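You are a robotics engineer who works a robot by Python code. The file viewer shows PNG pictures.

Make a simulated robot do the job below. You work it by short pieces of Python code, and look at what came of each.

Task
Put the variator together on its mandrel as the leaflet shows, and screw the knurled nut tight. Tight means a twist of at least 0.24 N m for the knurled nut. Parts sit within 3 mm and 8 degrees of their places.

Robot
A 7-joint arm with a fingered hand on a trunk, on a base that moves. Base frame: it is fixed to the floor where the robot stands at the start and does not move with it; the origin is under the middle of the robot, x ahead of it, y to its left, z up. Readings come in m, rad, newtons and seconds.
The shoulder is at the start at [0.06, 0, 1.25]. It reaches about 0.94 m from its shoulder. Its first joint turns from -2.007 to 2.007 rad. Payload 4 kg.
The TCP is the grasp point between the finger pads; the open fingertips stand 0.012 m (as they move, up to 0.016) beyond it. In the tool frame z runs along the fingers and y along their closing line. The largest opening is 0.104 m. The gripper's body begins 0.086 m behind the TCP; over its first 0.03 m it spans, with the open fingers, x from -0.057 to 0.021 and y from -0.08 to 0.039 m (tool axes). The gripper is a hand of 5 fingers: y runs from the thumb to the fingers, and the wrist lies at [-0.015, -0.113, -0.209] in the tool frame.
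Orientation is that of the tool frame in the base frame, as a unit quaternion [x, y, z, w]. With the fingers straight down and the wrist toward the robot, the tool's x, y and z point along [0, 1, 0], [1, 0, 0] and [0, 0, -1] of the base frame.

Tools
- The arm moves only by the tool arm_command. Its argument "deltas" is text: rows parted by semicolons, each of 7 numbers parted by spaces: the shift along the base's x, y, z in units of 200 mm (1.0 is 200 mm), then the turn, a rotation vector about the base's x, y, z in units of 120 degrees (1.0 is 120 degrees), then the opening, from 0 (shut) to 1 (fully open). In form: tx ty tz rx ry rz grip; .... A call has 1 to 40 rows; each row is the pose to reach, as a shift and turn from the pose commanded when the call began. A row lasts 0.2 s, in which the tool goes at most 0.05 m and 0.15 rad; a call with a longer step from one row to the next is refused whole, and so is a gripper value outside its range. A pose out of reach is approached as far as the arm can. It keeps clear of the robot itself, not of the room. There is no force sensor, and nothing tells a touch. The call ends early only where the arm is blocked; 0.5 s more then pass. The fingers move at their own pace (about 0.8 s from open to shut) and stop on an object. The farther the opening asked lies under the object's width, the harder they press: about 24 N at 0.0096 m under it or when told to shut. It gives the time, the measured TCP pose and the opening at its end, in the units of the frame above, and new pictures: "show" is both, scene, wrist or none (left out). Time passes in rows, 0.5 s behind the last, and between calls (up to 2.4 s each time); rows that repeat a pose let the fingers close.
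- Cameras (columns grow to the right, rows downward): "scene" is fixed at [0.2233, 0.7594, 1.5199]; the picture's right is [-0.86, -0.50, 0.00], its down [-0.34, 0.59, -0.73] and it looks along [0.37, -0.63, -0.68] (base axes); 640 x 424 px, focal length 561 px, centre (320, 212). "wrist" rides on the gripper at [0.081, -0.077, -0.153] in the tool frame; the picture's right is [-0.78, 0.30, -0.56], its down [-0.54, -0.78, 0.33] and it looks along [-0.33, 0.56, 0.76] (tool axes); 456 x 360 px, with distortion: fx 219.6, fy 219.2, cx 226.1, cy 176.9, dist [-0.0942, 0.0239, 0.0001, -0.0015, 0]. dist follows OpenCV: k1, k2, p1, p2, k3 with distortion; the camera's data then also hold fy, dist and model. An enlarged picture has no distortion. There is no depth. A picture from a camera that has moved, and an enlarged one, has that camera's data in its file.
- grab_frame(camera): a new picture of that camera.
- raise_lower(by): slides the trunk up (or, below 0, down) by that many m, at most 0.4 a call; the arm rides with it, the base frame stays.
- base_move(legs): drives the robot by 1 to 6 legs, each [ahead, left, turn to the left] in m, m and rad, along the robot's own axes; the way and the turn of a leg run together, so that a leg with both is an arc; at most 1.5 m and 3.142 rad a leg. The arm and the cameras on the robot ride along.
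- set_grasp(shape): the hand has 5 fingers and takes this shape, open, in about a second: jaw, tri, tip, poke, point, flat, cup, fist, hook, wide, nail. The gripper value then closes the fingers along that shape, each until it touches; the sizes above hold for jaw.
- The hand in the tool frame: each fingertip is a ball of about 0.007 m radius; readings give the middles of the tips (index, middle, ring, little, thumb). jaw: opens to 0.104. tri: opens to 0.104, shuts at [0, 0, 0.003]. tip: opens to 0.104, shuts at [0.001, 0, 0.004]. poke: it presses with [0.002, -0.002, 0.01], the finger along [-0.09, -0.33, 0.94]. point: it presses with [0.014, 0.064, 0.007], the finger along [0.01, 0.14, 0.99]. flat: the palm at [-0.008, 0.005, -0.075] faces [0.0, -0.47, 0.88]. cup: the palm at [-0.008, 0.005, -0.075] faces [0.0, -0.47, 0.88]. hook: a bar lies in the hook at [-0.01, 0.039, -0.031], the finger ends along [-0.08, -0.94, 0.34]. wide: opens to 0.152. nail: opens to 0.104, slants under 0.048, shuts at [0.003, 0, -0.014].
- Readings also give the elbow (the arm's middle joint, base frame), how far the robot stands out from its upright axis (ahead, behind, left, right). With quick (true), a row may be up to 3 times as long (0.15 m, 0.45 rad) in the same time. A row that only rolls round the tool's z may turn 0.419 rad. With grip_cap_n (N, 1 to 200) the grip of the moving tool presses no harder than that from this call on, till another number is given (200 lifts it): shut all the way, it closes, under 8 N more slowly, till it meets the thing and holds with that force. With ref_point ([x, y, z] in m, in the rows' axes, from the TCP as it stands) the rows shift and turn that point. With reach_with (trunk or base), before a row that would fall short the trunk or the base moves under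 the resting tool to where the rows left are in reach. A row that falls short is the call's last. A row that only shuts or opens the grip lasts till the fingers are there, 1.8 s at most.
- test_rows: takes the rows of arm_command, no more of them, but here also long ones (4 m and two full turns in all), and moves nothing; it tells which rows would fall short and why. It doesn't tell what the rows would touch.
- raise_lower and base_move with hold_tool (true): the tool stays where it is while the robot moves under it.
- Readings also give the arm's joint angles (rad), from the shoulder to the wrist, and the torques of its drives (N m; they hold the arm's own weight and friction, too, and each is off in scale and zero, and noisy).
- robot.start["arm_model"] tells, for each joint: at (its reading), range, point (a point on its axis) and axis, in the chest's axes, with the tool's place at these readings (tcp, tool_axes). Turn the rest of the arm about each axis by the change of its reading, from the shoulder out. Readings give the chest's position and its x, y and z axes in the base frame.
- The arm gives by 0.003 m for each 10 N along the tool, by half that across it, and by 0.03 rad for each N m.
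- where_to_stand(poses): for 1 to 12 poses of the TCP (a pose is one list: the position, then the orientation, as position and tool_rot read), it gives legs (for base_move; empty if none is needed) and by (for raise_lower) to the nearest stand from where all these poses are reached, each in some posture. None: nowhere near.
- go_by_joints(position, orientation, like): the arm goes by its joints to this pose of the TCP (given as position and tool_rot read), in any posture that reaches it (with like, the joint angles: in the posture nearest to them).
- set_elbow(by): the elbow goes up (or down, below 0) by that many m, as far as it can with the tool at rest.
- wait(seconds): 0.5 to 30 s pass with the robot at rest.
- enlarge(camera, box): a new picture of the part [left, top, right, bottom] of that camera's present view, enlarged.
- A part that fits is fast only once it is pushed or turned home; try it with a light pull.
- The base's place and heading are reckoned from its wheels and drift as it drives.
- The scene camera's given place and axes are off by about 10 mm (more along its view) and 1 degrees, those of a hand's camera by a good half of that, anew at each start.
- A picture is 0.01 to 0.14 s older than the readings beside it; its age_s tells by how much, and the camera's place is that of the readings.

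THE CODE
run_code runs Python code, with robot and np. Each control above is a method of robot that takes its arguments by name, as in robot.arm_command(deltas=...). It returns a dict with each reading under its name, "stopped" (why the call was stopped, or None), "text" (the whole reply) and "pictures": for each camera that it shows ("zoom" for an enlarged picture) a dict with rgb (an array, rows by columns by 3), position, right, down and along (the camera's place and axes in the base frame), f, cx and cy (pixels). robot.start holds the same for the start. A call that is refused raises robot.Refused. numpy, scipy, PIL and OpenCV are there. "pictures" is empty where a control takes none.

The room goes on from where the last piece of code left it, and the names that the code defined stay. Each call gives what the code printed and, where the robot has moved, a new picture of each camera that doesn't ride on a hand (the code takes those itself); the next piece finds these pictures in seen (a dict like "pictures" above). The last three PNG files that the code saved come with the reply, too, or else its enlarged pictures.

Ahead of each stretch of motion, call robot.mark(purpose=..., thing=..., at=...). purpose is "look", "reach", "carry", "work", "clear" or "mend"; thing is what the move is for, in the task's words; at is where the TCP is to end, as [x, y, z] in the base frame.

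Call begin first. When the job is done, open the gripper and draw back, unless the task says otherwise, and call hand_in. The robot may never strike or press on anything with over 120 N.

Request:
begin()

```text
The code runs in /workdir/runs/start0.
time_s: 0.0
position: [0.4482, -0.1454, 1.0622]
tool_rot: [0.707, 0.707, -0.001, -0.001]
opening: 0.1037
shape: jaw
fingertips: [[0.0062, 0.0574, 0.002], [-0.0113, 0.0592, 0.0044], [-0.0285, 0.0589, -0.0006], [-0.0429, 0.0568, -0.0195], [-0.0004, -0.0592, 0.0021]]
joint angles: [0.216, 0.428, -0.354, 2.194, -1.44, -0.44, 1.065]
joint torques: [0.18, -16.74, -0.36, -4.97, 0.3, -0.64, 0.03]
elbow: [0.2025, -0.0318, 1.5682]
trunk travel left (down, up): [-0.83, 0.16]
robot x, y, heading: [-0.0009, 0.0002, 0.001]
stands out: [0.526, 0.276, 0.276, 0.276]
chest position: [0.0018, 0.0003, 1.2501]
chest axes: [[1.0, 0.0, -0.0011], [0.0, 1.0, -0.0002], [0.0011, 0.0002, 1.0]]
at 0 s; pictures: scene
```

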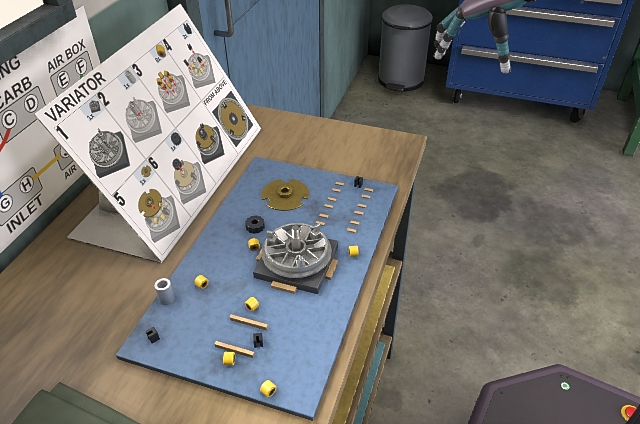

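```python
from PIL import Image
import cv2
print({k:v for k,v in robot.start.items() if k not in('pictures','text')})
p=robot.start['pictures']['scene']
print({k:v for k,v in p.items() if k!='rgb'})
def zoom(cam,box,name):
    r=robot.enlarge(camera=cam,box=box)
    z=r['pictures']['zoom']
    Image.fromarray(z['rgb']).save(name)
    return z
z=zoom('scene',[30,0,270,270],'a.png');print(z['rgb'].shape,{k:v for k,v in z.items() if k!='rgb'})
z=zoom('scene',[220,160,400,300],'b.png')
z=zoom('scene',[120,260,310,410],'c.png')
```

```text
{'stopped': None, 'time_s': 0.0, 'position': [0.4482, -0.1454, 1.0622], 'tool_rot': [0.707, 0.707, -0.001, -0.001], 'opening': 0.1037, 'shape': 'jaw', 'fingertips': [[0.0062, 0.0574, 0.002], [-0.0113, 0.0592, 0.0044], [-0.0285, 0.0589, -0.0006], [-0.0429, 0.0568, -0.0195], [-0.0004, -0.0592, 0.0021]], 'joint angles': [0.216, 0.428, -0.354, 2.194, -1.44, -0.44, 1.065], 'joint torques': [0.18, -16.74, -0.36, -4.97, 0.3, -0.64, 0.03], 'elbow': [0.2025, -0.0318, 1.5682], 'trunk travel left (down, up)': [-0.83, 0.16], 'robot x, y, heading': [-0.0009, 0.0002, 0.001], 'stands out': [0.526, 0.276, 0.276, 0.276], 'chest position': [0.0018, 0.0003, 1.2501], 'chest axes': [[1.0, 0.0, -0.0011], [0.0, 1.0, -0.0002], [0.0011, 0.0002, 1.0]], 'arm_model': {'at': [0.21555, 0.42743, -0.355, 2.19405, -1.43955, -0.43947, 1.065], 'range': [[-1.95477, 1.95477], [-0.31416, 2.70526], [-2.56563, 2.56563], [0.03491, 2.6529], [-2.86234, 2.86234], [-2.00713, 2.00713], [-3.00197, 3.00197]], 'point': [[0.0587, -0.0002, -0.0998], [0.0586, -0.0003, 0.0002], [0.101, -0.0096, 0.0958], [0.2, -0.0314, 0.3188], [0.2427, -0.073, 0.224], [0.3334, -0.1616, 0.0226], [0.3756, -0.1615, -0.0333]], 'axis': [[0.0011, 0.0002, -1.0], [0.2139, 0.9768, 0.0004], [0.4039, -0.0889, 0.9105],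 [0.5097, 0.8483, -0.1433], [0.3811, -0.372, -0.8464], [-0.698, 0.4845, -0.5272], [0.6028, 0.0002, -0.7979]], 'slides': [False, False, False, False, False, False, False], 'tcp': [0.4471, -0.1465, -0.1865], 'tool_axes': [[-0.0001, 1.0, 0.0002], [1.0, 0.0001, 0.0012], [0.0012, 0.0002, -1.0]]}}
{'position': array([0.2233, 0.7594, 1.5199]), 'right': array([-0.8641, -0.5033,  0.    ]), 'down': array([-0.3415,  0.5863, -0.7346]), 'along': array([ 0.3697, -0.6347, -0.6785]), 'f': 561.3, 'cx': 320.0, 'cy': 212.0, 'age_s': 0.051}
(424, 640, 3) {'position': array([0.2233, 0.7594, 1.5199]), 'right': array([-0.8641, -0.5033,  0.    ]), 'down': array([-0.3415,  0.5863, -0.7346]), 'along': array([ 0.3697, -0.6347, -0.6785]), 'f': 881.5, 'cx': 502.5, 'cy': 332.9, 'age_s': 0.051}
at 0 s; pictures: a.png, b.png, c.png
```

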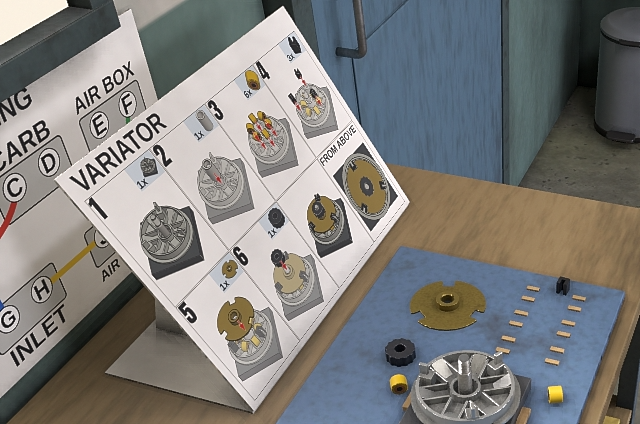

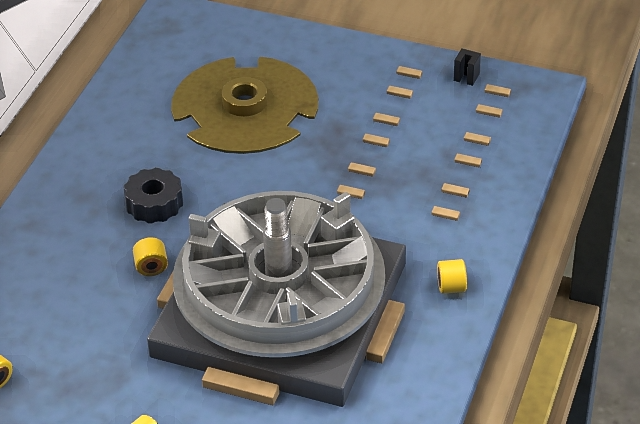

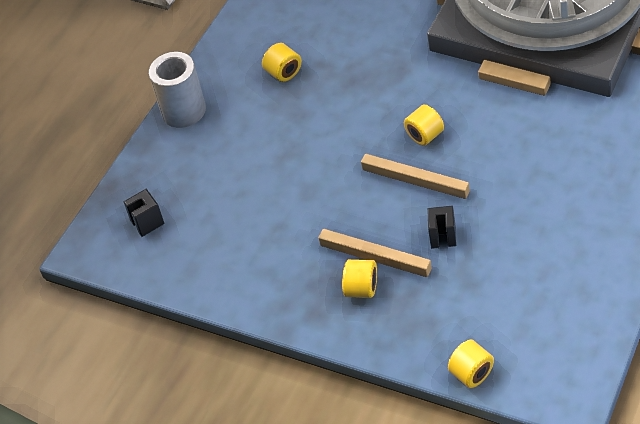

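```python
z=zoom('scene',[60,70,170,180],'a.png')
z=zoom('scene',[135,20,245,125],'b.png')
z=zoom('scene',[110,145,220,255],'c.png')
```

```text
at 0 s; pictures: a.png, b.png, c.png
```

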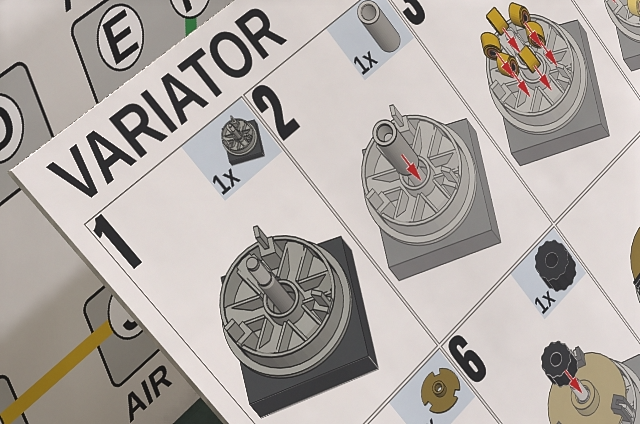

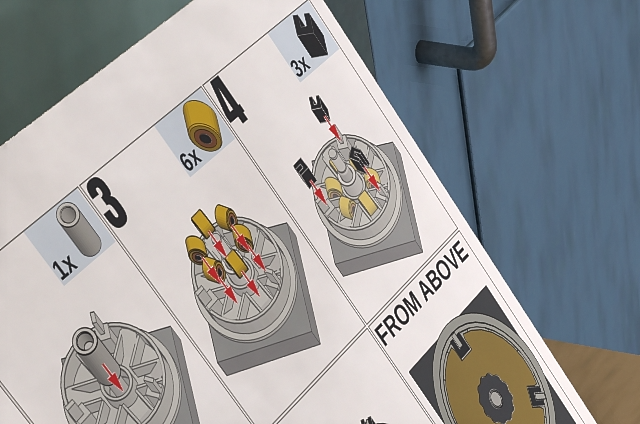

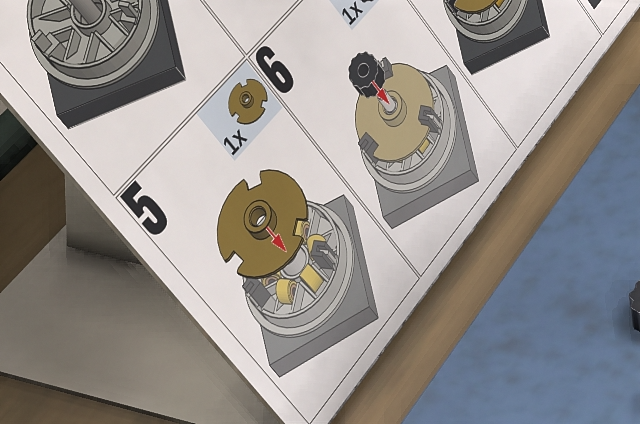

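```python
def zoom2(cam,box,name,s=2):
    r=robot.enlarge(camera=cam,box=box)
    z=r['pictures']['zoom']
    im=Image.fromarray(z['rgb']); im=im.resize((im.width*s,im.height*s),Image.LANCZOS); im.save(name)
    return z
z=zoom2('scene',[150,25,230,95],'a.png')
z=zoom2('scene',[180,90,270,170],'b.png')
z=zoom2('scene',[245,210,345,290],'c.png')
```

```text
at 0 s; pictures: a.png, b.png, c.png
```

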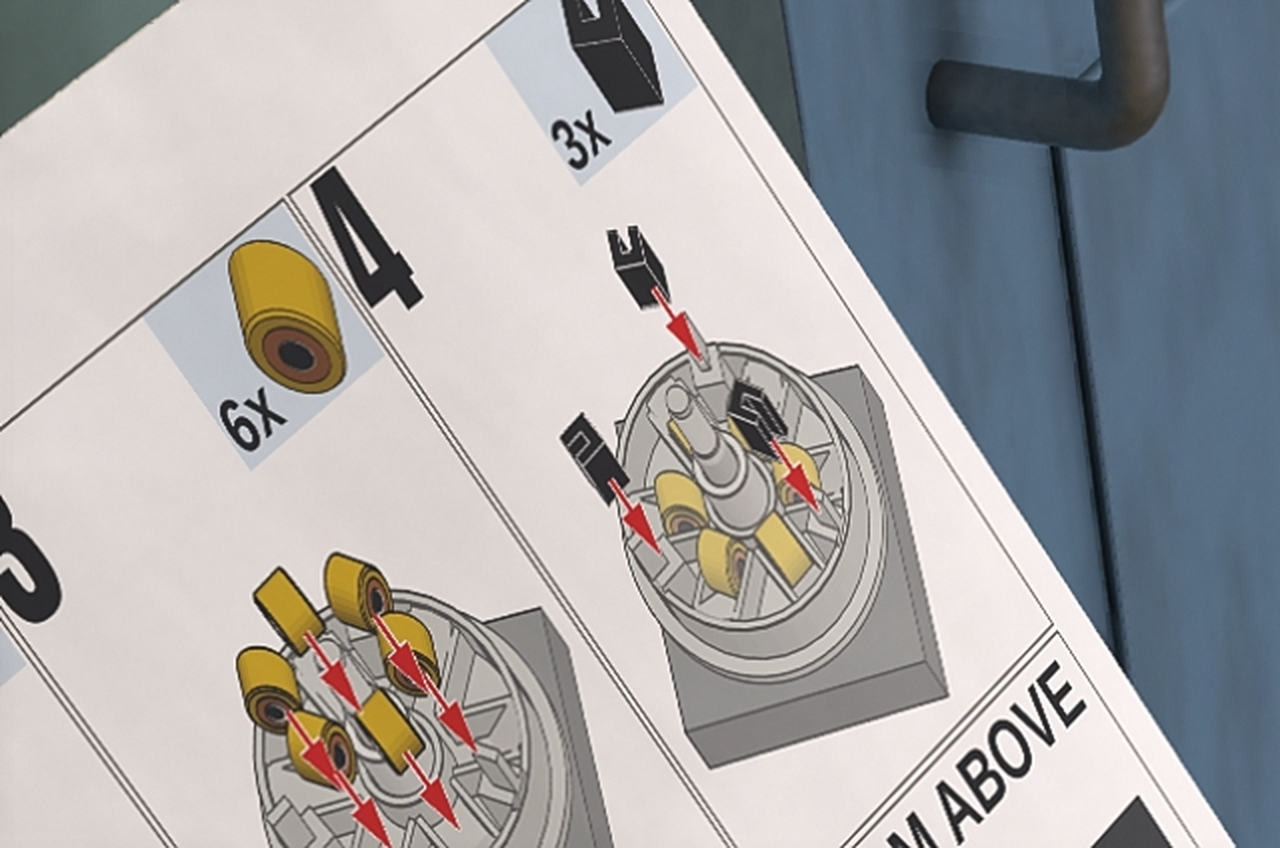

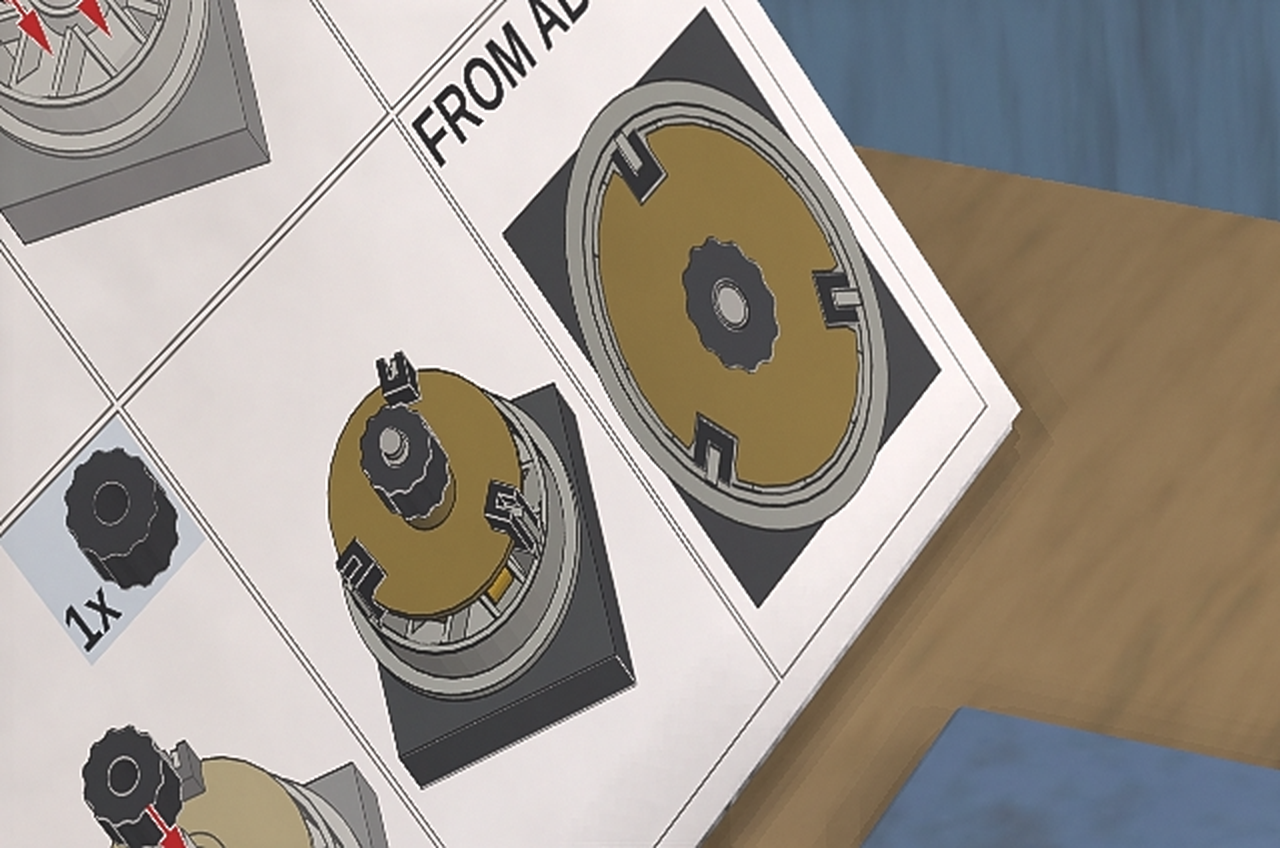

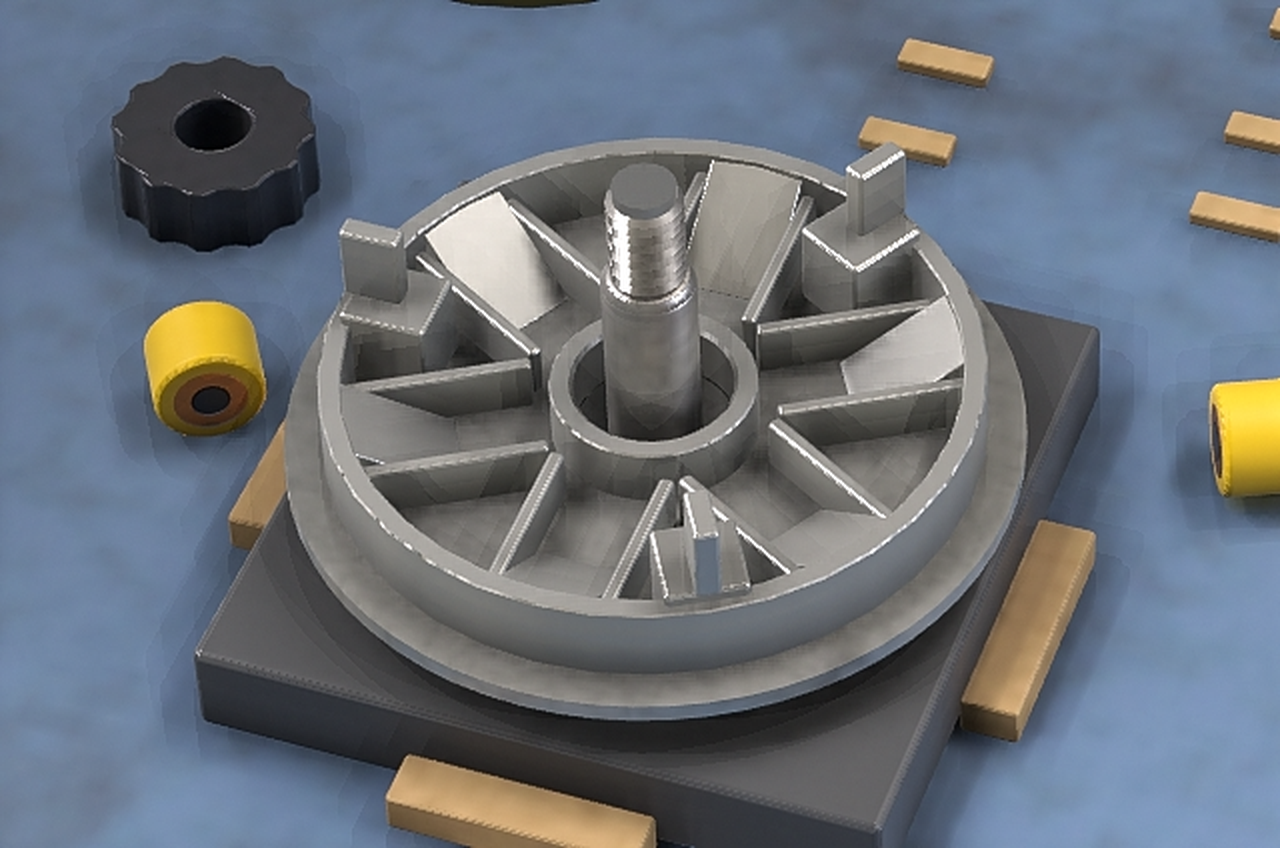

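```python
r=robot.grab_frame(camera='wrist')
w=r['pictures']['wrist']
print({k:v for k,v in w.items() if k!='rgb'})
print(r['text'])
W0=w
im=Image.fromarray(w['rgb']);im.resize((im.width*2,im.height*2),Image.LANCZOS).save('a.png')
z=zoom2('scene',[420,0,540,80],'b.png')
```

```text
{'position': array([ 0.3742, -0.0643,  1.2149]), 'right': array([ 0.2961, -0.7765,  0.5563]), 'down': array([-0.7771, -0.5345, -0.3324]), 'along': array([ 0.5554, -0.3339, -0.7616]), 'f': 219.6, 'cx': 226.1, 'cy': 176.9, 'fy': 219.2, 'dist': array([-0.0942,  0.0239,  0.0001, -0.0015,  0.    ]), 'model': 'radial', 'age_s': 0.042}
taken
at 0 s; pictures: a.png, b.png
```

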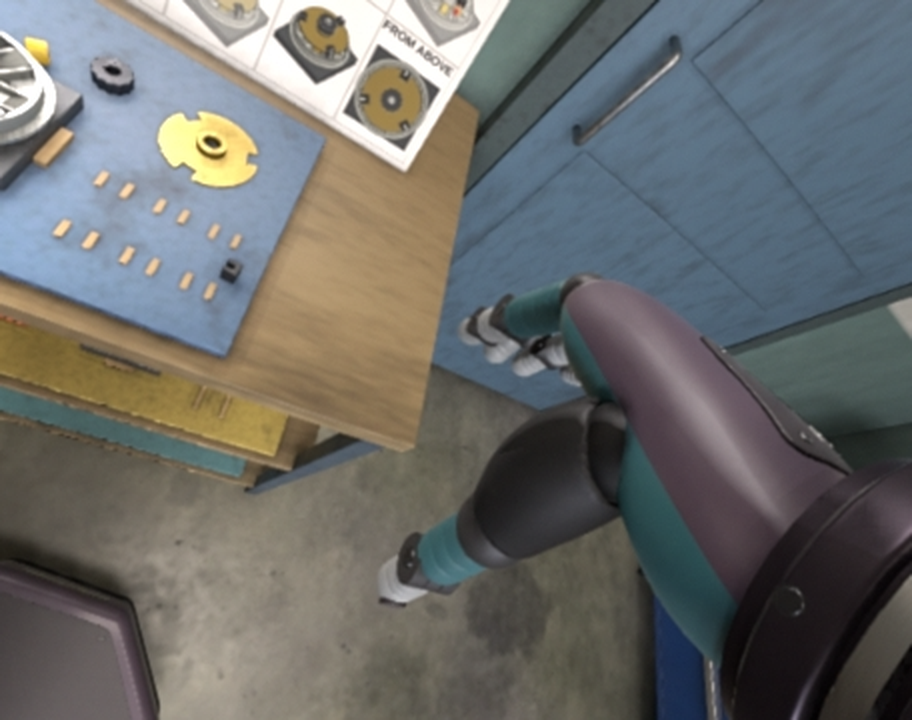

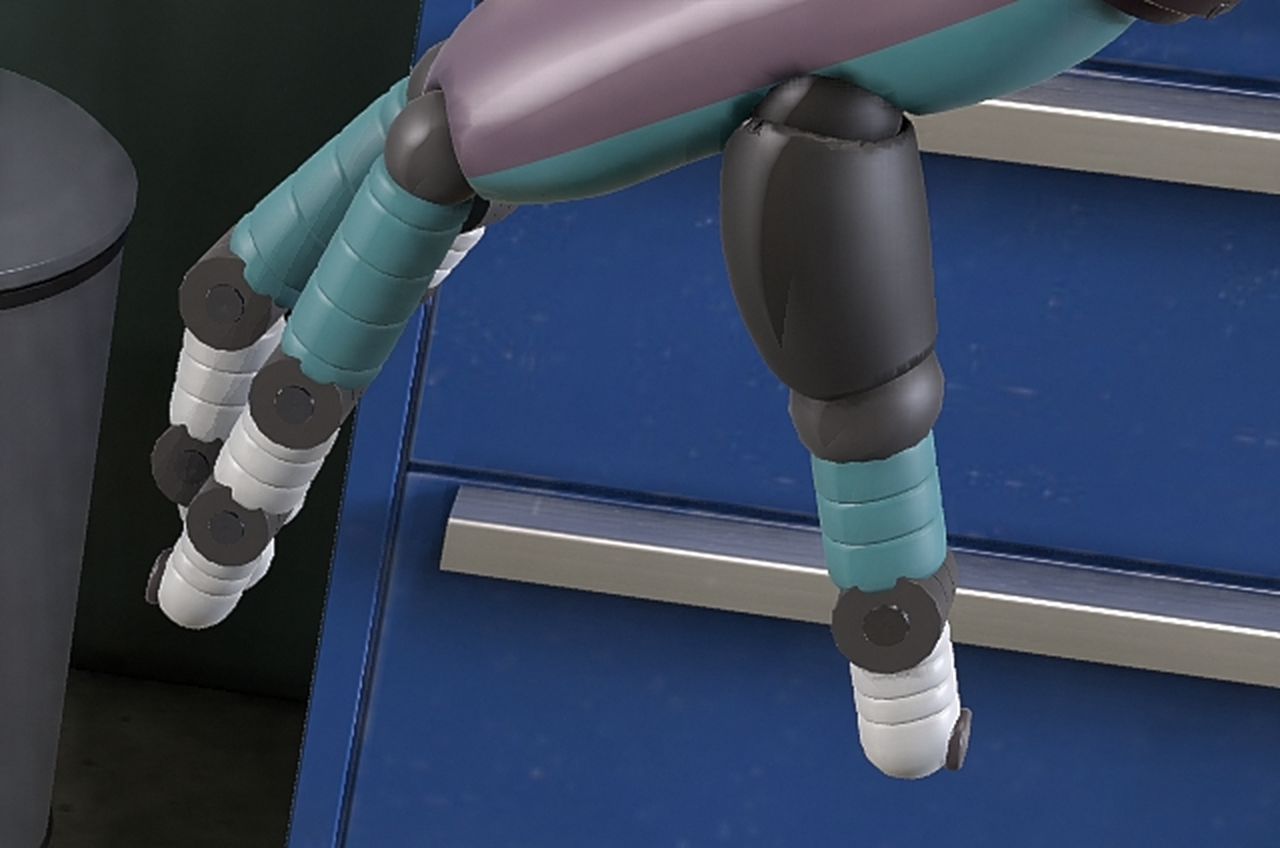

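```python
from scipy.spatial.transform import Rotation as Rot
from scipy.optimize import least_squares
np.set_printoptions(precision=4,suppress=True,linewidth=150)
def camR(c):
    R=np.array([c['right'],c['down'],c['along']],float).T
    u,s,vt=np.linalg.svd(R); return u@vt
def ray(c,uv):
    uv=np.atleast_2d(np.array(uv,float))
    if c.get('dist') is not None:
        K=np.array([[c['f'],0,c['cx']],[0,c.get('fy',c['f']),c['cy']],[0,0,1]])
        n=cv2.undistortPointsIter(uv.reshape(-1,1,2),K,np.array(c['dist']),None,None,(3,50,1e-9)).reshape(-1,2)
    else:
        n=(uv-[c['cx'],c['cy']])/[c['f'],c.get('fy',c['f'])]
    d=np.c_[n,np.ones(len(n))]@camR(c).T
    return d/np.linalg.norm(d,axis=1,keepdims=True)
def proj(c,P):
    P=np.atleast_2d(np.array(P,float)); q=(P-c['position'])@camR(c)
    x=q[:,0]/q[:,2];y=q[:,1]/q[:,2]
    if c.get('dist') is not None:
        k1,k2,p1,p2,k3=c['dist'];r2=x*x+y*y;k=1+k1*r2+k2*r2**2+k3*r2**3
        x,y=x*k+2*p1*x*y+p2*(r2+2*x*x),y*k+p1*(r2+2*y*y)+2*p2*x*y
    return np.c_[c['f']*x+c['cx'],c.get('fy',c['f'])*y+c['cy']]
def onz(c,uv,z):
    d=ray(c,uv);t=(z-c['position'][2])/d[:,2]
    return c['position']+d*t[:,None]
def tri(obs):
    A=np.zeros((3,3));b=np.zeros(3)
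    for c,uv in obs:
        d=ray(c,uv)[0];M=np.eye(3)-np.outer(d,d);A+=M;b+=M@c['position']
    P=np.linalg.solve(A,b)
    return P,[np.linalg.norm(np.cross(P-c['position'],ray(c,uv)[0])) for c,uv in obs]
def mosaic(cam,box,S=6):
    # virtual pinhole picture, S times the camera's own
    base=robot.grab_frame(camera=cam)['pictures'][cam]
    H,Wd=base['rgb'].shape[:2]
    x0,y0,x1,y1=box
    V={k:base[k] for k in('position','right','down','along')}
    V['f']=base['f']*S;V['cx']=(base['cx']-x0)*S;V['cy']=(base['cy']-y0)*S
    out=np.zeros((int((y1-y0)*S),int((x1-x0)*S),3),np.float32);wt=np.zeros(out.shape[:2],np.float32)
    tw,th=int(Wd/S),int(H/S)
    nx=int(np.ceil((x1-x0)/(tw-8)));ny=int(np.ceil((y1-y0)/(th-8)))
    for xx in np.linspace(x0,max(x0,x1-tw),nx):
        for yy in np.linspace(y0,max(y0,y1-th),ny):
            z=robot.enlarge(camera=cam,box=[int(xx),int(yy),int(xx)+tw,int(yy)+th])['pictures']['zoom']
            Kz=np.array([[z['f'],0,z['cx']],[0,z.get('fy',z['f']),z['cy']],[0,0,1]]);Kv=np.array([[V['f'],0,V['cx']],[0,V['f'],V['cy']],[0,0,1]])
            Hm=Kv@camR(V).T@camR(z)@np.linalg.inv(Kz)
            h,w_=z['rgb'].shape[:2]
            m=np.minimum.outer(np.minimum(np.arange(h),np.arange(h)[::-1]),np.minimum(np.arange(w_),np.arange(w_)[::-1])).clip(0,20).astype(np.float32)
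            ww=cv2.warpPerspective(m,Hm,out.shape[1::-1])
            out+=cv2.warpPerspective(z['rgb'].astype(np.float32),Hm,out.shape[1::-1],flags=cv2.INTER_CUBIC)*ww[...,None];wt+=ww
    V['rgb']=(out/np.maximum(wt,1e-6)[...,None]).clip(0,255).astype(np.uint8)
    return V
S0=robot.start['pictures']['scene']
import time;t=time.time()
M0=mosaic('scene',[110,145,410,424]);print(time.time()-t)
Image.fromarray(M0['rgb']).save('a.png')
for a,b in [((250,157),(162.5,70)),((398,185),(113,177)),((286,190),(106,72)),((255,221),(56,36)),((426,137),(207,224))]:
    print(tri([(S0,a),(W0,b)]))
```

```text
24.85809564590454
(array([0.8227, 0.0231, 0.8131]), [np.float64(0.003106378339846546), np.float64(0.0031063783398466746)])
(array([ 0.5171, -0.0368,  0.8229]), [np.float64(0.0050792224694285355), np.float64(0.005079222469428443)])
(array([0.6904, 0.0926, 0.8335]), [np.float64(0.005931423975316246), np.float64(0.005931423975316389)])
(array([0.6894, 0.1949, 0.8367]), [np.float64(0.005450668974173048), np.float64(0.005450668974172956)])
(array([ 0.5395, -0.2425,  0.8018]), [np.float64(0.003845561395565035), np.float64(0.0038455613955649184)])
at 0 s; pictures: a.png
```

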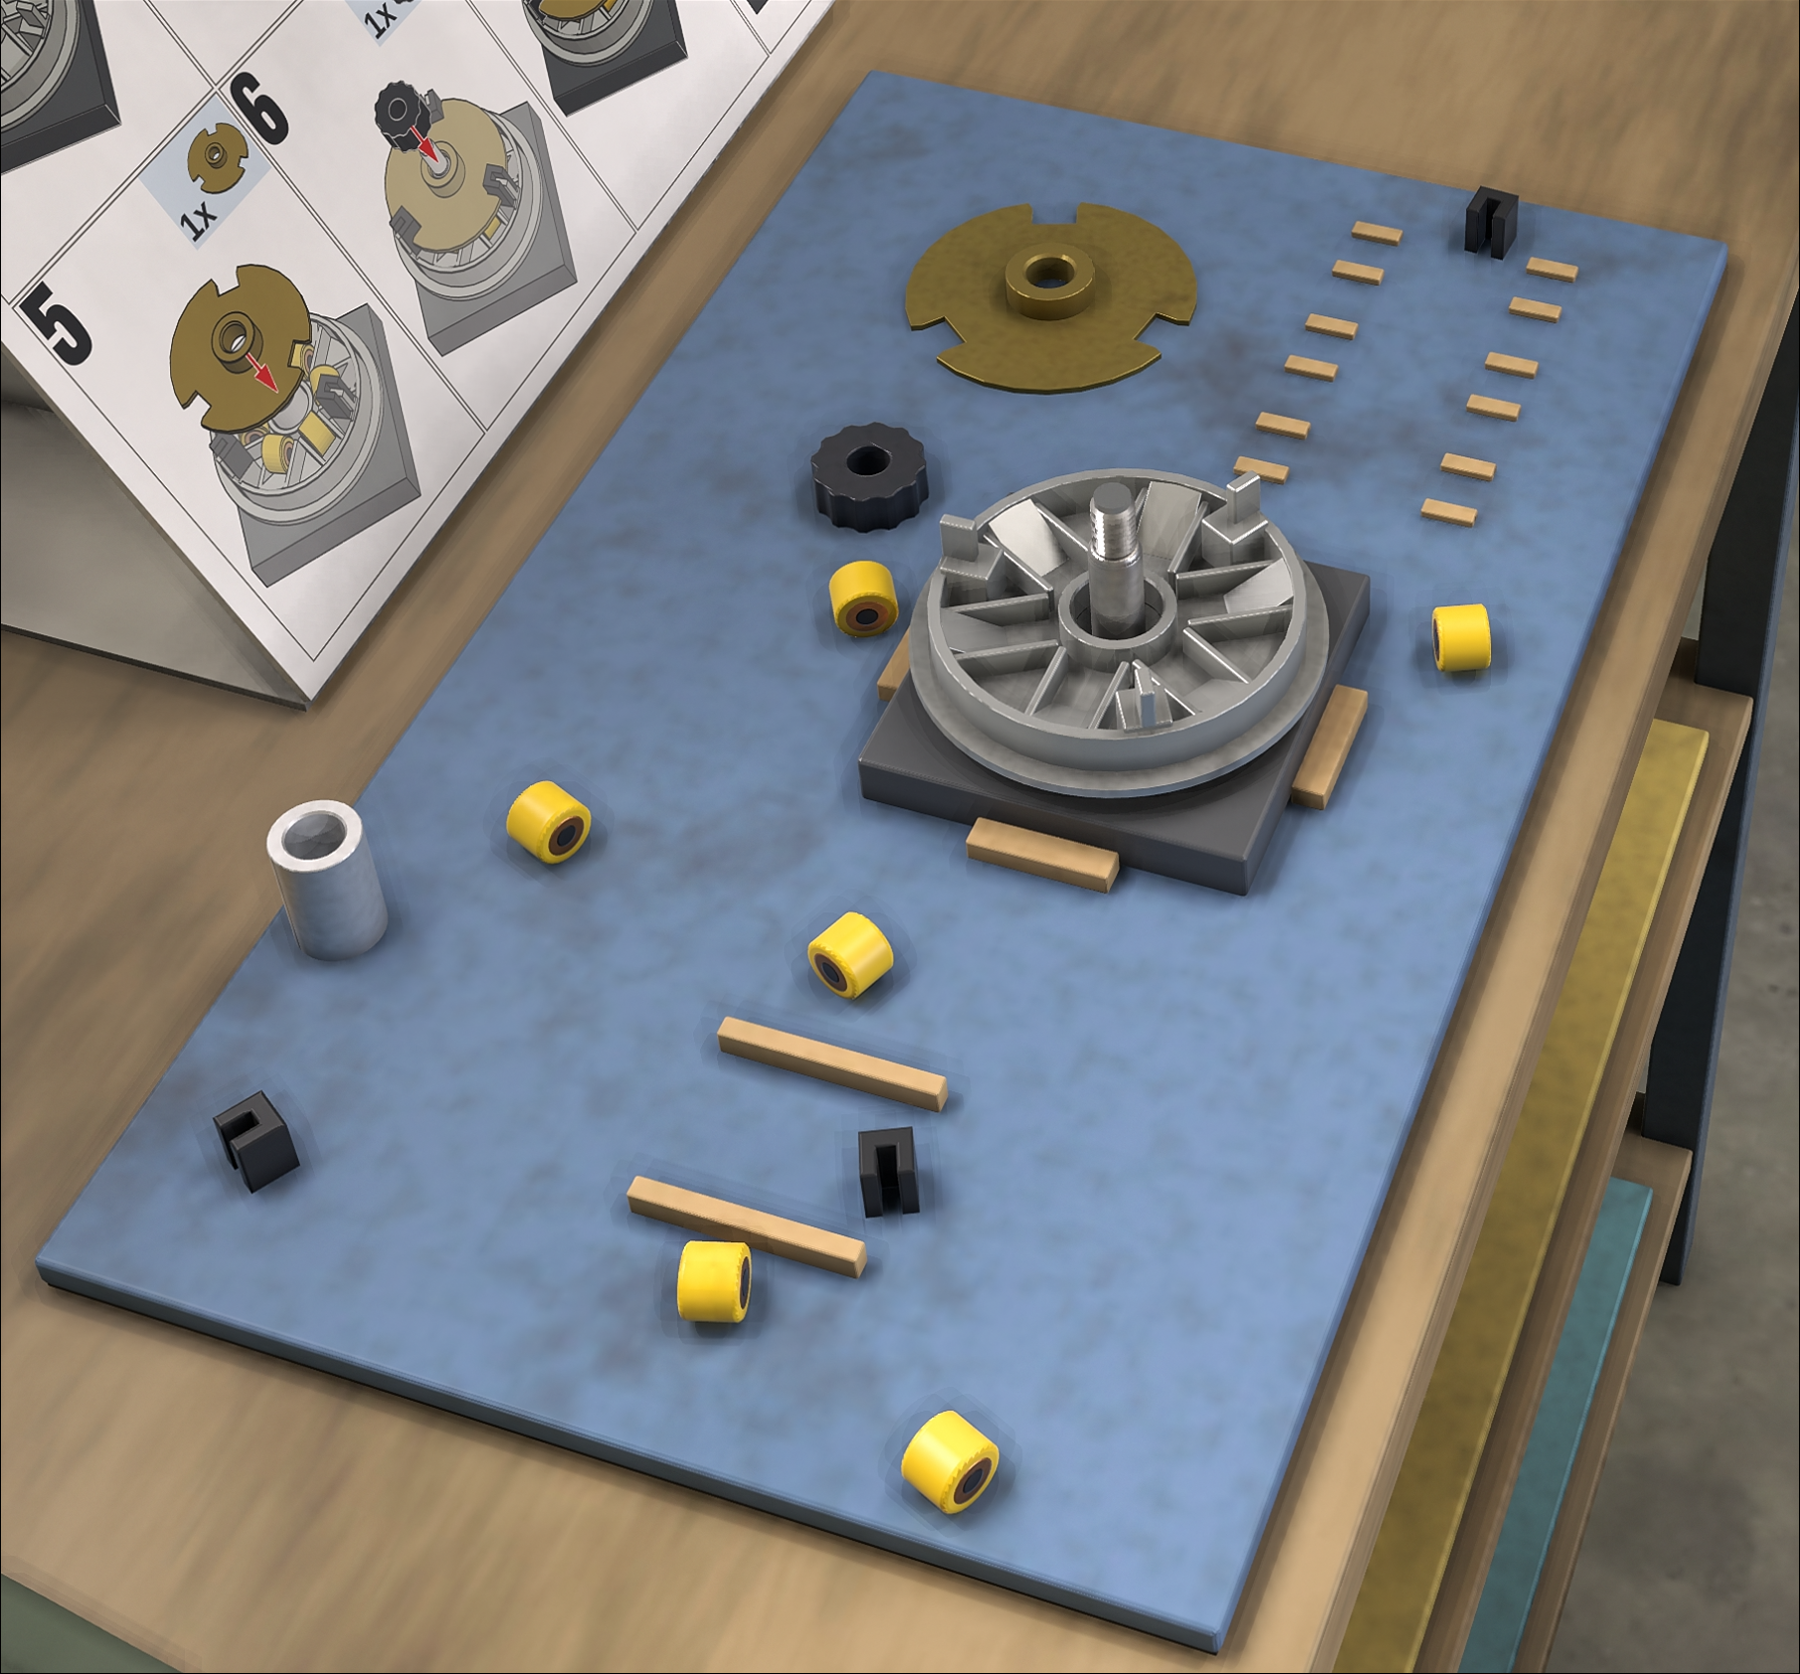

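```python
zm=0.82
for n,uv,h in [('mat1',(871,71),0),('mat2',(1727,243),0),('mat3',(1215,1636),0),('mat4',(37,1262),0),('bushbase',(338,922),0),('plate',(1050,298),.003),('nut',(869,461),.016),('r1',(863,598),.011),('r2',(1461,637),.011),('r3',(549,822),.011),('r4',(850,955),.011),('r5',(714,1281),.011),('r6',(950,1461),.011),('s1',(1491,222),.011),('s2',(888,1172),.011),('s3',(256,1141),.011),('rim',(1117,603),.045),('base1',(863,796),0),('base2',(1245,893),0)]:
    print(n,onz(M0,uv,zm+h)[0])
t=time.time()
WM0=mosaic('wrist',[0,0,200,200],S=4);print(time.time()-t)
Image.fromarray(WM0['rgb']).save('a.png')
```

```text
mat1 [0.804  0.0273 0.82  ]
mat2 [ 0.5125 -0.0366  0.82  ]
mat3 [0.4125 0.4542 0.82  ]
mat4 [0.7052 0.5151 0.82  ]
bushbase [0.7125 0.4002 0.82  ]
plate [0.6846 0.099  0.823 ]
nut [0.6823 0.1995 0.836 ]
r1 [0.6547 0.2424 0.831 ]
r2 [0.5011 0.1705 0.831 ]
r3 [0.6791 0.3521 0.831 ]
r4 [0.5844 0.348  0.831 ]
r5 [0.5563 0.4427 0.831 ]
r6 [0.4823 0.4533 0.831 ]
s1 [0.5775 0.0044 0.831 ]
s2 [0.5383 0.3972 0.831 ]
s3 [0.6765 0.4673 0.831 ]
rim [0.5733 0.235  0.865 ]
base1 [0.6185 0.2954 0.82  ]
base2 [0.5118 0.2721 0.82  ]
5.843783617019653
at 0 s; pictures: a.png
```

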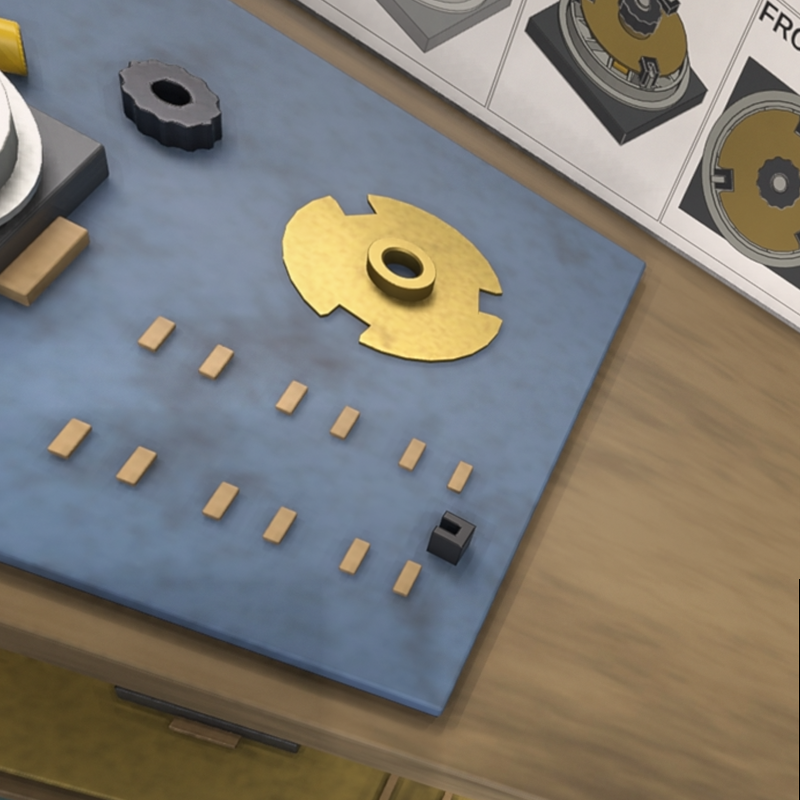

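```python
am=robot.start['arm_model']
q0=np.array(am['at']);qr=np.array(am['range']);AP=np.array(am['point']);AX=np.array(am['axis']);AX/=np.linalg.norm(AX,axis=1,keepdims=True)
TA=np.array(am['tool_axes']).T; u,s,vt=np.linalg.svd(TA);TA=u@vt
def fk(q,full=False):
    R=np.eye(3);t=np.zeros(3);pts=[];axs=[]
    for i in range(7):
        pts.append(R@AP[i]+t);axs.append(R@AX[i])
        Ri=Rot.from_rotvec(AX[i]*(q[i]-q0[i])).as_matrix()
        t=t+R@(AP[i]-Ri@AP[i]);R=R@Ri
    p=R@np.array(am['tcp'])+t
    if full: return p,R@TA,np.array(pts),np.array(axs)
    return p,R@TA
R0=np.array([[0,1,0],[1,0,0],[0,0,-1.]]).T
def Ry(psi): return Rot.from_euler('z',psi,degrees=True).as_matrix()@R0
def ik(p,R,q,it=60):
    q=q.copy()
    for _ in range(it):
        pp,RR,pts,axs=fk(q,True)
        e=np.r_[p-pp,0.3*Rot.from_matrix(R@RR.T).as_rotvec()]
        if np.linalg.norm(e)<2e-4: break
        J=np.r_[np.cross(axs,pp-pts).T,0.3*axs.T]
        dq=J.T@np.linalg.solve(J@J.T+1e-4*np.eye(6),e)
        q=np.clip(q+np.clip(dq,-.3,.3),qr[:,0]+.05,qr[:,1]-.05)
    return q,np.linalg.norm(e)
print(np.linalg.norm(AP[3]-AP[1]),np.linalg.norm(AP[5]-AP[3]))
tg={'bush':(0.7125,0.40,.85),'pul':(.573,.235,.87),'plate':(.685,.1,.83),'s1':(.5775,.004,.83),'s3':(.6765,.467,.83),'r6':(.48,.453,.83),'r2':(.5,.17,.83)}
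def yawrange(p):
    q,e=ik(p,Ry(0),q0,200)
    if e>1e-3: return None
    out=[]
    for s in(-1,1):
        qq=q.copy();a=0
        while abs(a)<200:
            qq,e=ik(p,Ry(a+s*10),qq)
            if e>1e-3:break
            a+=s*10
        out.append(a)
    return out
for st in [(0,0,1.25),(0.05,0.22,1.25),(0.08,0.22,1.15),(0.1,0.22,1.25),(0.1,0.22,1.15),(0.1,0.22,1.05),(0.12,0.15,1.15)]:
    print(st,{k:yawrange(np.array(v)-st) for k,v in tg.items()})
```

```text
0.3499530397067584 0.34997434191666105
(0, 0, 1.25) {'bush': [0, 50], 'pul': [-140, 180], 'plate': [-100, 100], 's1': [-180, 200], 's3': None, 'r6': [-70, 140], 'r2': [-170, 200]}
(0.05, 0.22, 1.25) {'bush': [-90, 110], 'pul': [-190, 200], 'plate': [-140, 100], 's1': [-200, 200], 's3': [-90, 120], 'r6': [-170, 200], 'r2': [-200, 200]}
(0.08, 0.22, 1.15) {'bush': [-120, 150], 'pul': [-200, 200], 'plate': [-180, 200], 's1': [-200, 200], 's3': [-120, 160], 'r6': [-180, 200], 'r2': [-200, 200]}
(0.1, 0.22, 1.25) {'bush': [-120, 140], 'pul': [-200, 200], 'plate': [-190, 200], 's1': [-200, 200], 's3': [-120, 150], 'r6': [-180, 200], 'r2': [-200, 200]}
(0.1, 0.22, 1.15) {'bush': [-140, 160], 'pul': [-200, 200], 'plate': [-190, 200], 's1': [-200, 200], 's3': [-140, 190], 'r6': [-180, 200], 'r2': [-200, 200]}
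(0.1, 0.22, 1.05) {'bush': [-130, 150], 'pul': [-200, 200], 'plate': [-190, 200], 's1': [-200, 200], 's3': [-130, 170], 'r6': [-180, 200], 'r2': [-200, 200]}
(0.12, 0.15, 1.15) {'bush': [-130, 160], 'pul': [-200, 200], 'plate': [-190, 200], 's1': [-200, 200], 's3': [-120, 170], 'r6': [-160, 200], 'r2': [-200, 200]}
at 0 s; pictures: none, as the robot has not moved
```

```python
z=zoom2('scene',[320,220,640,424],'a.png')
print(onz(S0,[(426,137),(345,400)],0.81))
print(onz(S0,[(402,262),(391,337),(393,359),(407,259)],0.3))
print(onz(S0,[(393,359),(404,259)],0.0))
print(onz(M0,[(308,705),(835,0)],0.812))
print(robot.where_to_stand(poses=[list(v)+list(Rot.from_matrix(Ry(a)).as_quat()) for v,a in [(tg['bush'],0),(tg['bush'],60),(tg['pul'],-90),(tg['pul'],90),(tg['s1'],-60),(tg['s3'],70),(tg['s3'],-40),(tg['plate'],-60)]]))
```

```text
[[ 0.5318 -0.2291  0.81  ]
 [ 0.3898  0.4056  0.81  ]]
[[ 0.5727 -0.3164  0.3   ]
 [ 0.4904 -0.0632  0.3   ]
 [ 0.4585 -0.0063  0.3   ]
 [ 0.5648 -0.3346  0.3   ]]
[[ 0.5163 -0.1946  0.    ]
 [ 0.6583 -0.5981  0.    ]]
[[ 0.7778  0.3414  0.812 ]
 [ 0.8458 -0.0089  0.812 ]]
{'stopped': None, 'text': 'legs: [[0.15, 0.15, 0.0]]\nby: 0.0', 'legs': [[0.15, 0.15, 0.0]], 'by': 0.0, 'pictures': {}}
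at 0 s; pictures: scene, a.png
```

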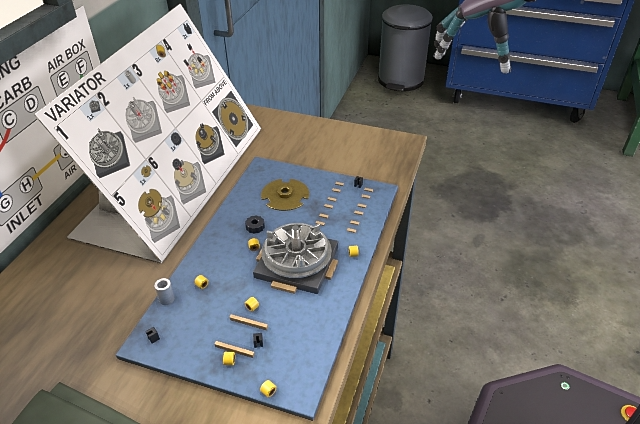

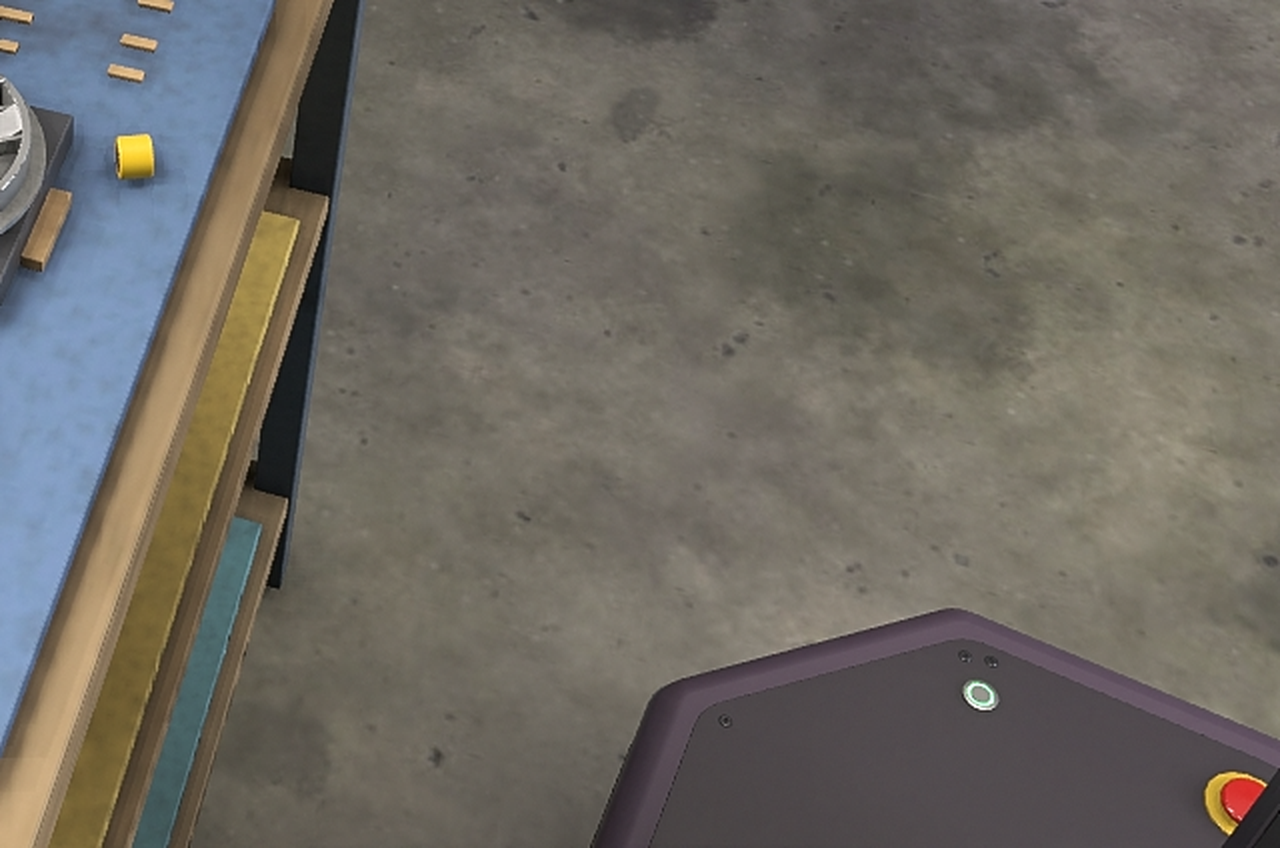

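```python
def rd(r):
    return dict(p=np.array(r['position']),R=Rot.from_quat(r['tool_rot']).as_matrix(),op=r['opening'],tips=np.array(r['fingertips']),q=np.array(r['joint angles']),tau=np.array(r['joint torques']),t=r['time_s'])
robot.mark(purpose='reach',thing='variator bush',at=[0.712,0.40,0.85])
r=robot.base_move(legs=[[0.09,0.18,0.0]]);print(r['text'])
r=robot.raise_lower(by=-0.09);print(r['text'])
r=robot.set_grasp(shape='tri');print(r['text'])
last=r
w=robot.grab_frame(camera='wrist')['pictures']['wrist']
im=Image.fromarray(w['rgb']);im.resize((im.width*2,im.height*2),Image.LANCZOS).save('a.png')
```

```text
time_s: 2.0
position: [0.5452, 0.0432, 1.0627]
tool_rot: [0.706, 0.709, -0.001, 0.0]
opening: 0.1037
shape: jaw
fingertips: [[0.0062, 0.0574, 0.002], [-0.0113, 0.0592, 0.0044], [-0.0285, 0.0589, -0.0006], [-0.0429, 0.0568, -0.0195], [-0.0004, -0.0592, 0.0021]]
joint angles: [0.215, 0.429, -0.354, 2.192, -1.442, -0.438, 1.068]
joint torques: [0.29, -16.66, -0.32, -5.07, 0.27, -0.56, 0.02]
elbow: [0.2956, 0.1573, 1.5664]
trunk travel left (down, up): [-0.83, 0.16]
robot x, y, heading: [0.0969, 0.1853, 0.004]
stands out: [0.526, 0.276, 0.276, 0.276]
chest position: [0.0973, 0.1881, 1.2503]
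chest axes: [[1.0, 0.003, -0.0012], [-0.003, 1.0, -0.0004], [0.0012, 0.0004, 1.0]]
time_s: 3.6
position: [0.5454, 0.0433, 0.9737]
tool_rot: [0.706, 0.709, -0.001, 0.0]
opening: 0.1037
shape: jaw
fingertips: [[0.0062, 0.0574, 0.002], [-0.0113, 0.0592, 0.0044], [-0.0285, 0.0589, -0.0006], [-0.0429, 0.0568, -0.0195], [-0.0004, -0.0592, 0.0021]]
joint angles: [0.213, 0.428, -0.354, 2.194, -1.436, -0.438, 1.065]
joint torques: [-0.18, -16.65, -0.5, -5.05, 0.29, -0.55, 0.05]
elbow: [0.2958, 0.1588, 1.4794]
trunk travel left (down, up): [-0.74, 0.25]
robot x, y, heading: [0.097, 0.1855, 0.004]
stands out: [0.526, 0.276, 0.276, 0.276]
chest position: [0.0972, 0.1879, 1.1607]
chest axes: [[1.0, 0.0029, -0.001], [-0.0029, 1.0, -0.0003], [0.001, 0.0003, 1.0]]
time_s: 4.5
position: [0.545, 0.0428, 0.9736]
tool_rot: [0.706, 0.709, -0.001, 0.0]
opening: 0.1021
shape: tri
fingertips: [[0.0076, 0.0583, 0.0026], [-0.0091, 0.0583, 0.0041], [-0.0247, -0.0062, -0.0524], [-0.0361, -0.0085, -0.0544], [-0.0004, -0.0592, 0.0021]]
joint angles: [0.213, 0.431, -0.356, 2.192, -1.433, -0.438, 1.061]
joint torques: [0.21, -16.86, -0.26, -4.93, 0.33, -0.58, -0.02]
elbow: [0.2982, 0.1571, 1.4788]
trunk travel left (down, up): [-0.74, 0.25]
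robot x, y, heading: [0.097, 0.1855, 0.004]
stands out: [0.526, 0.276, 0.276, 0.276]
chest position: [0.0973, 0.1877, 1.1609]
chest axes: [[1.0, 0.0029, -0.0011], [-0.0029, 1.0, -0.0002], [0.0011, 0.0002, 1.0]]
at 4 s; pictures: scene, a.png
```

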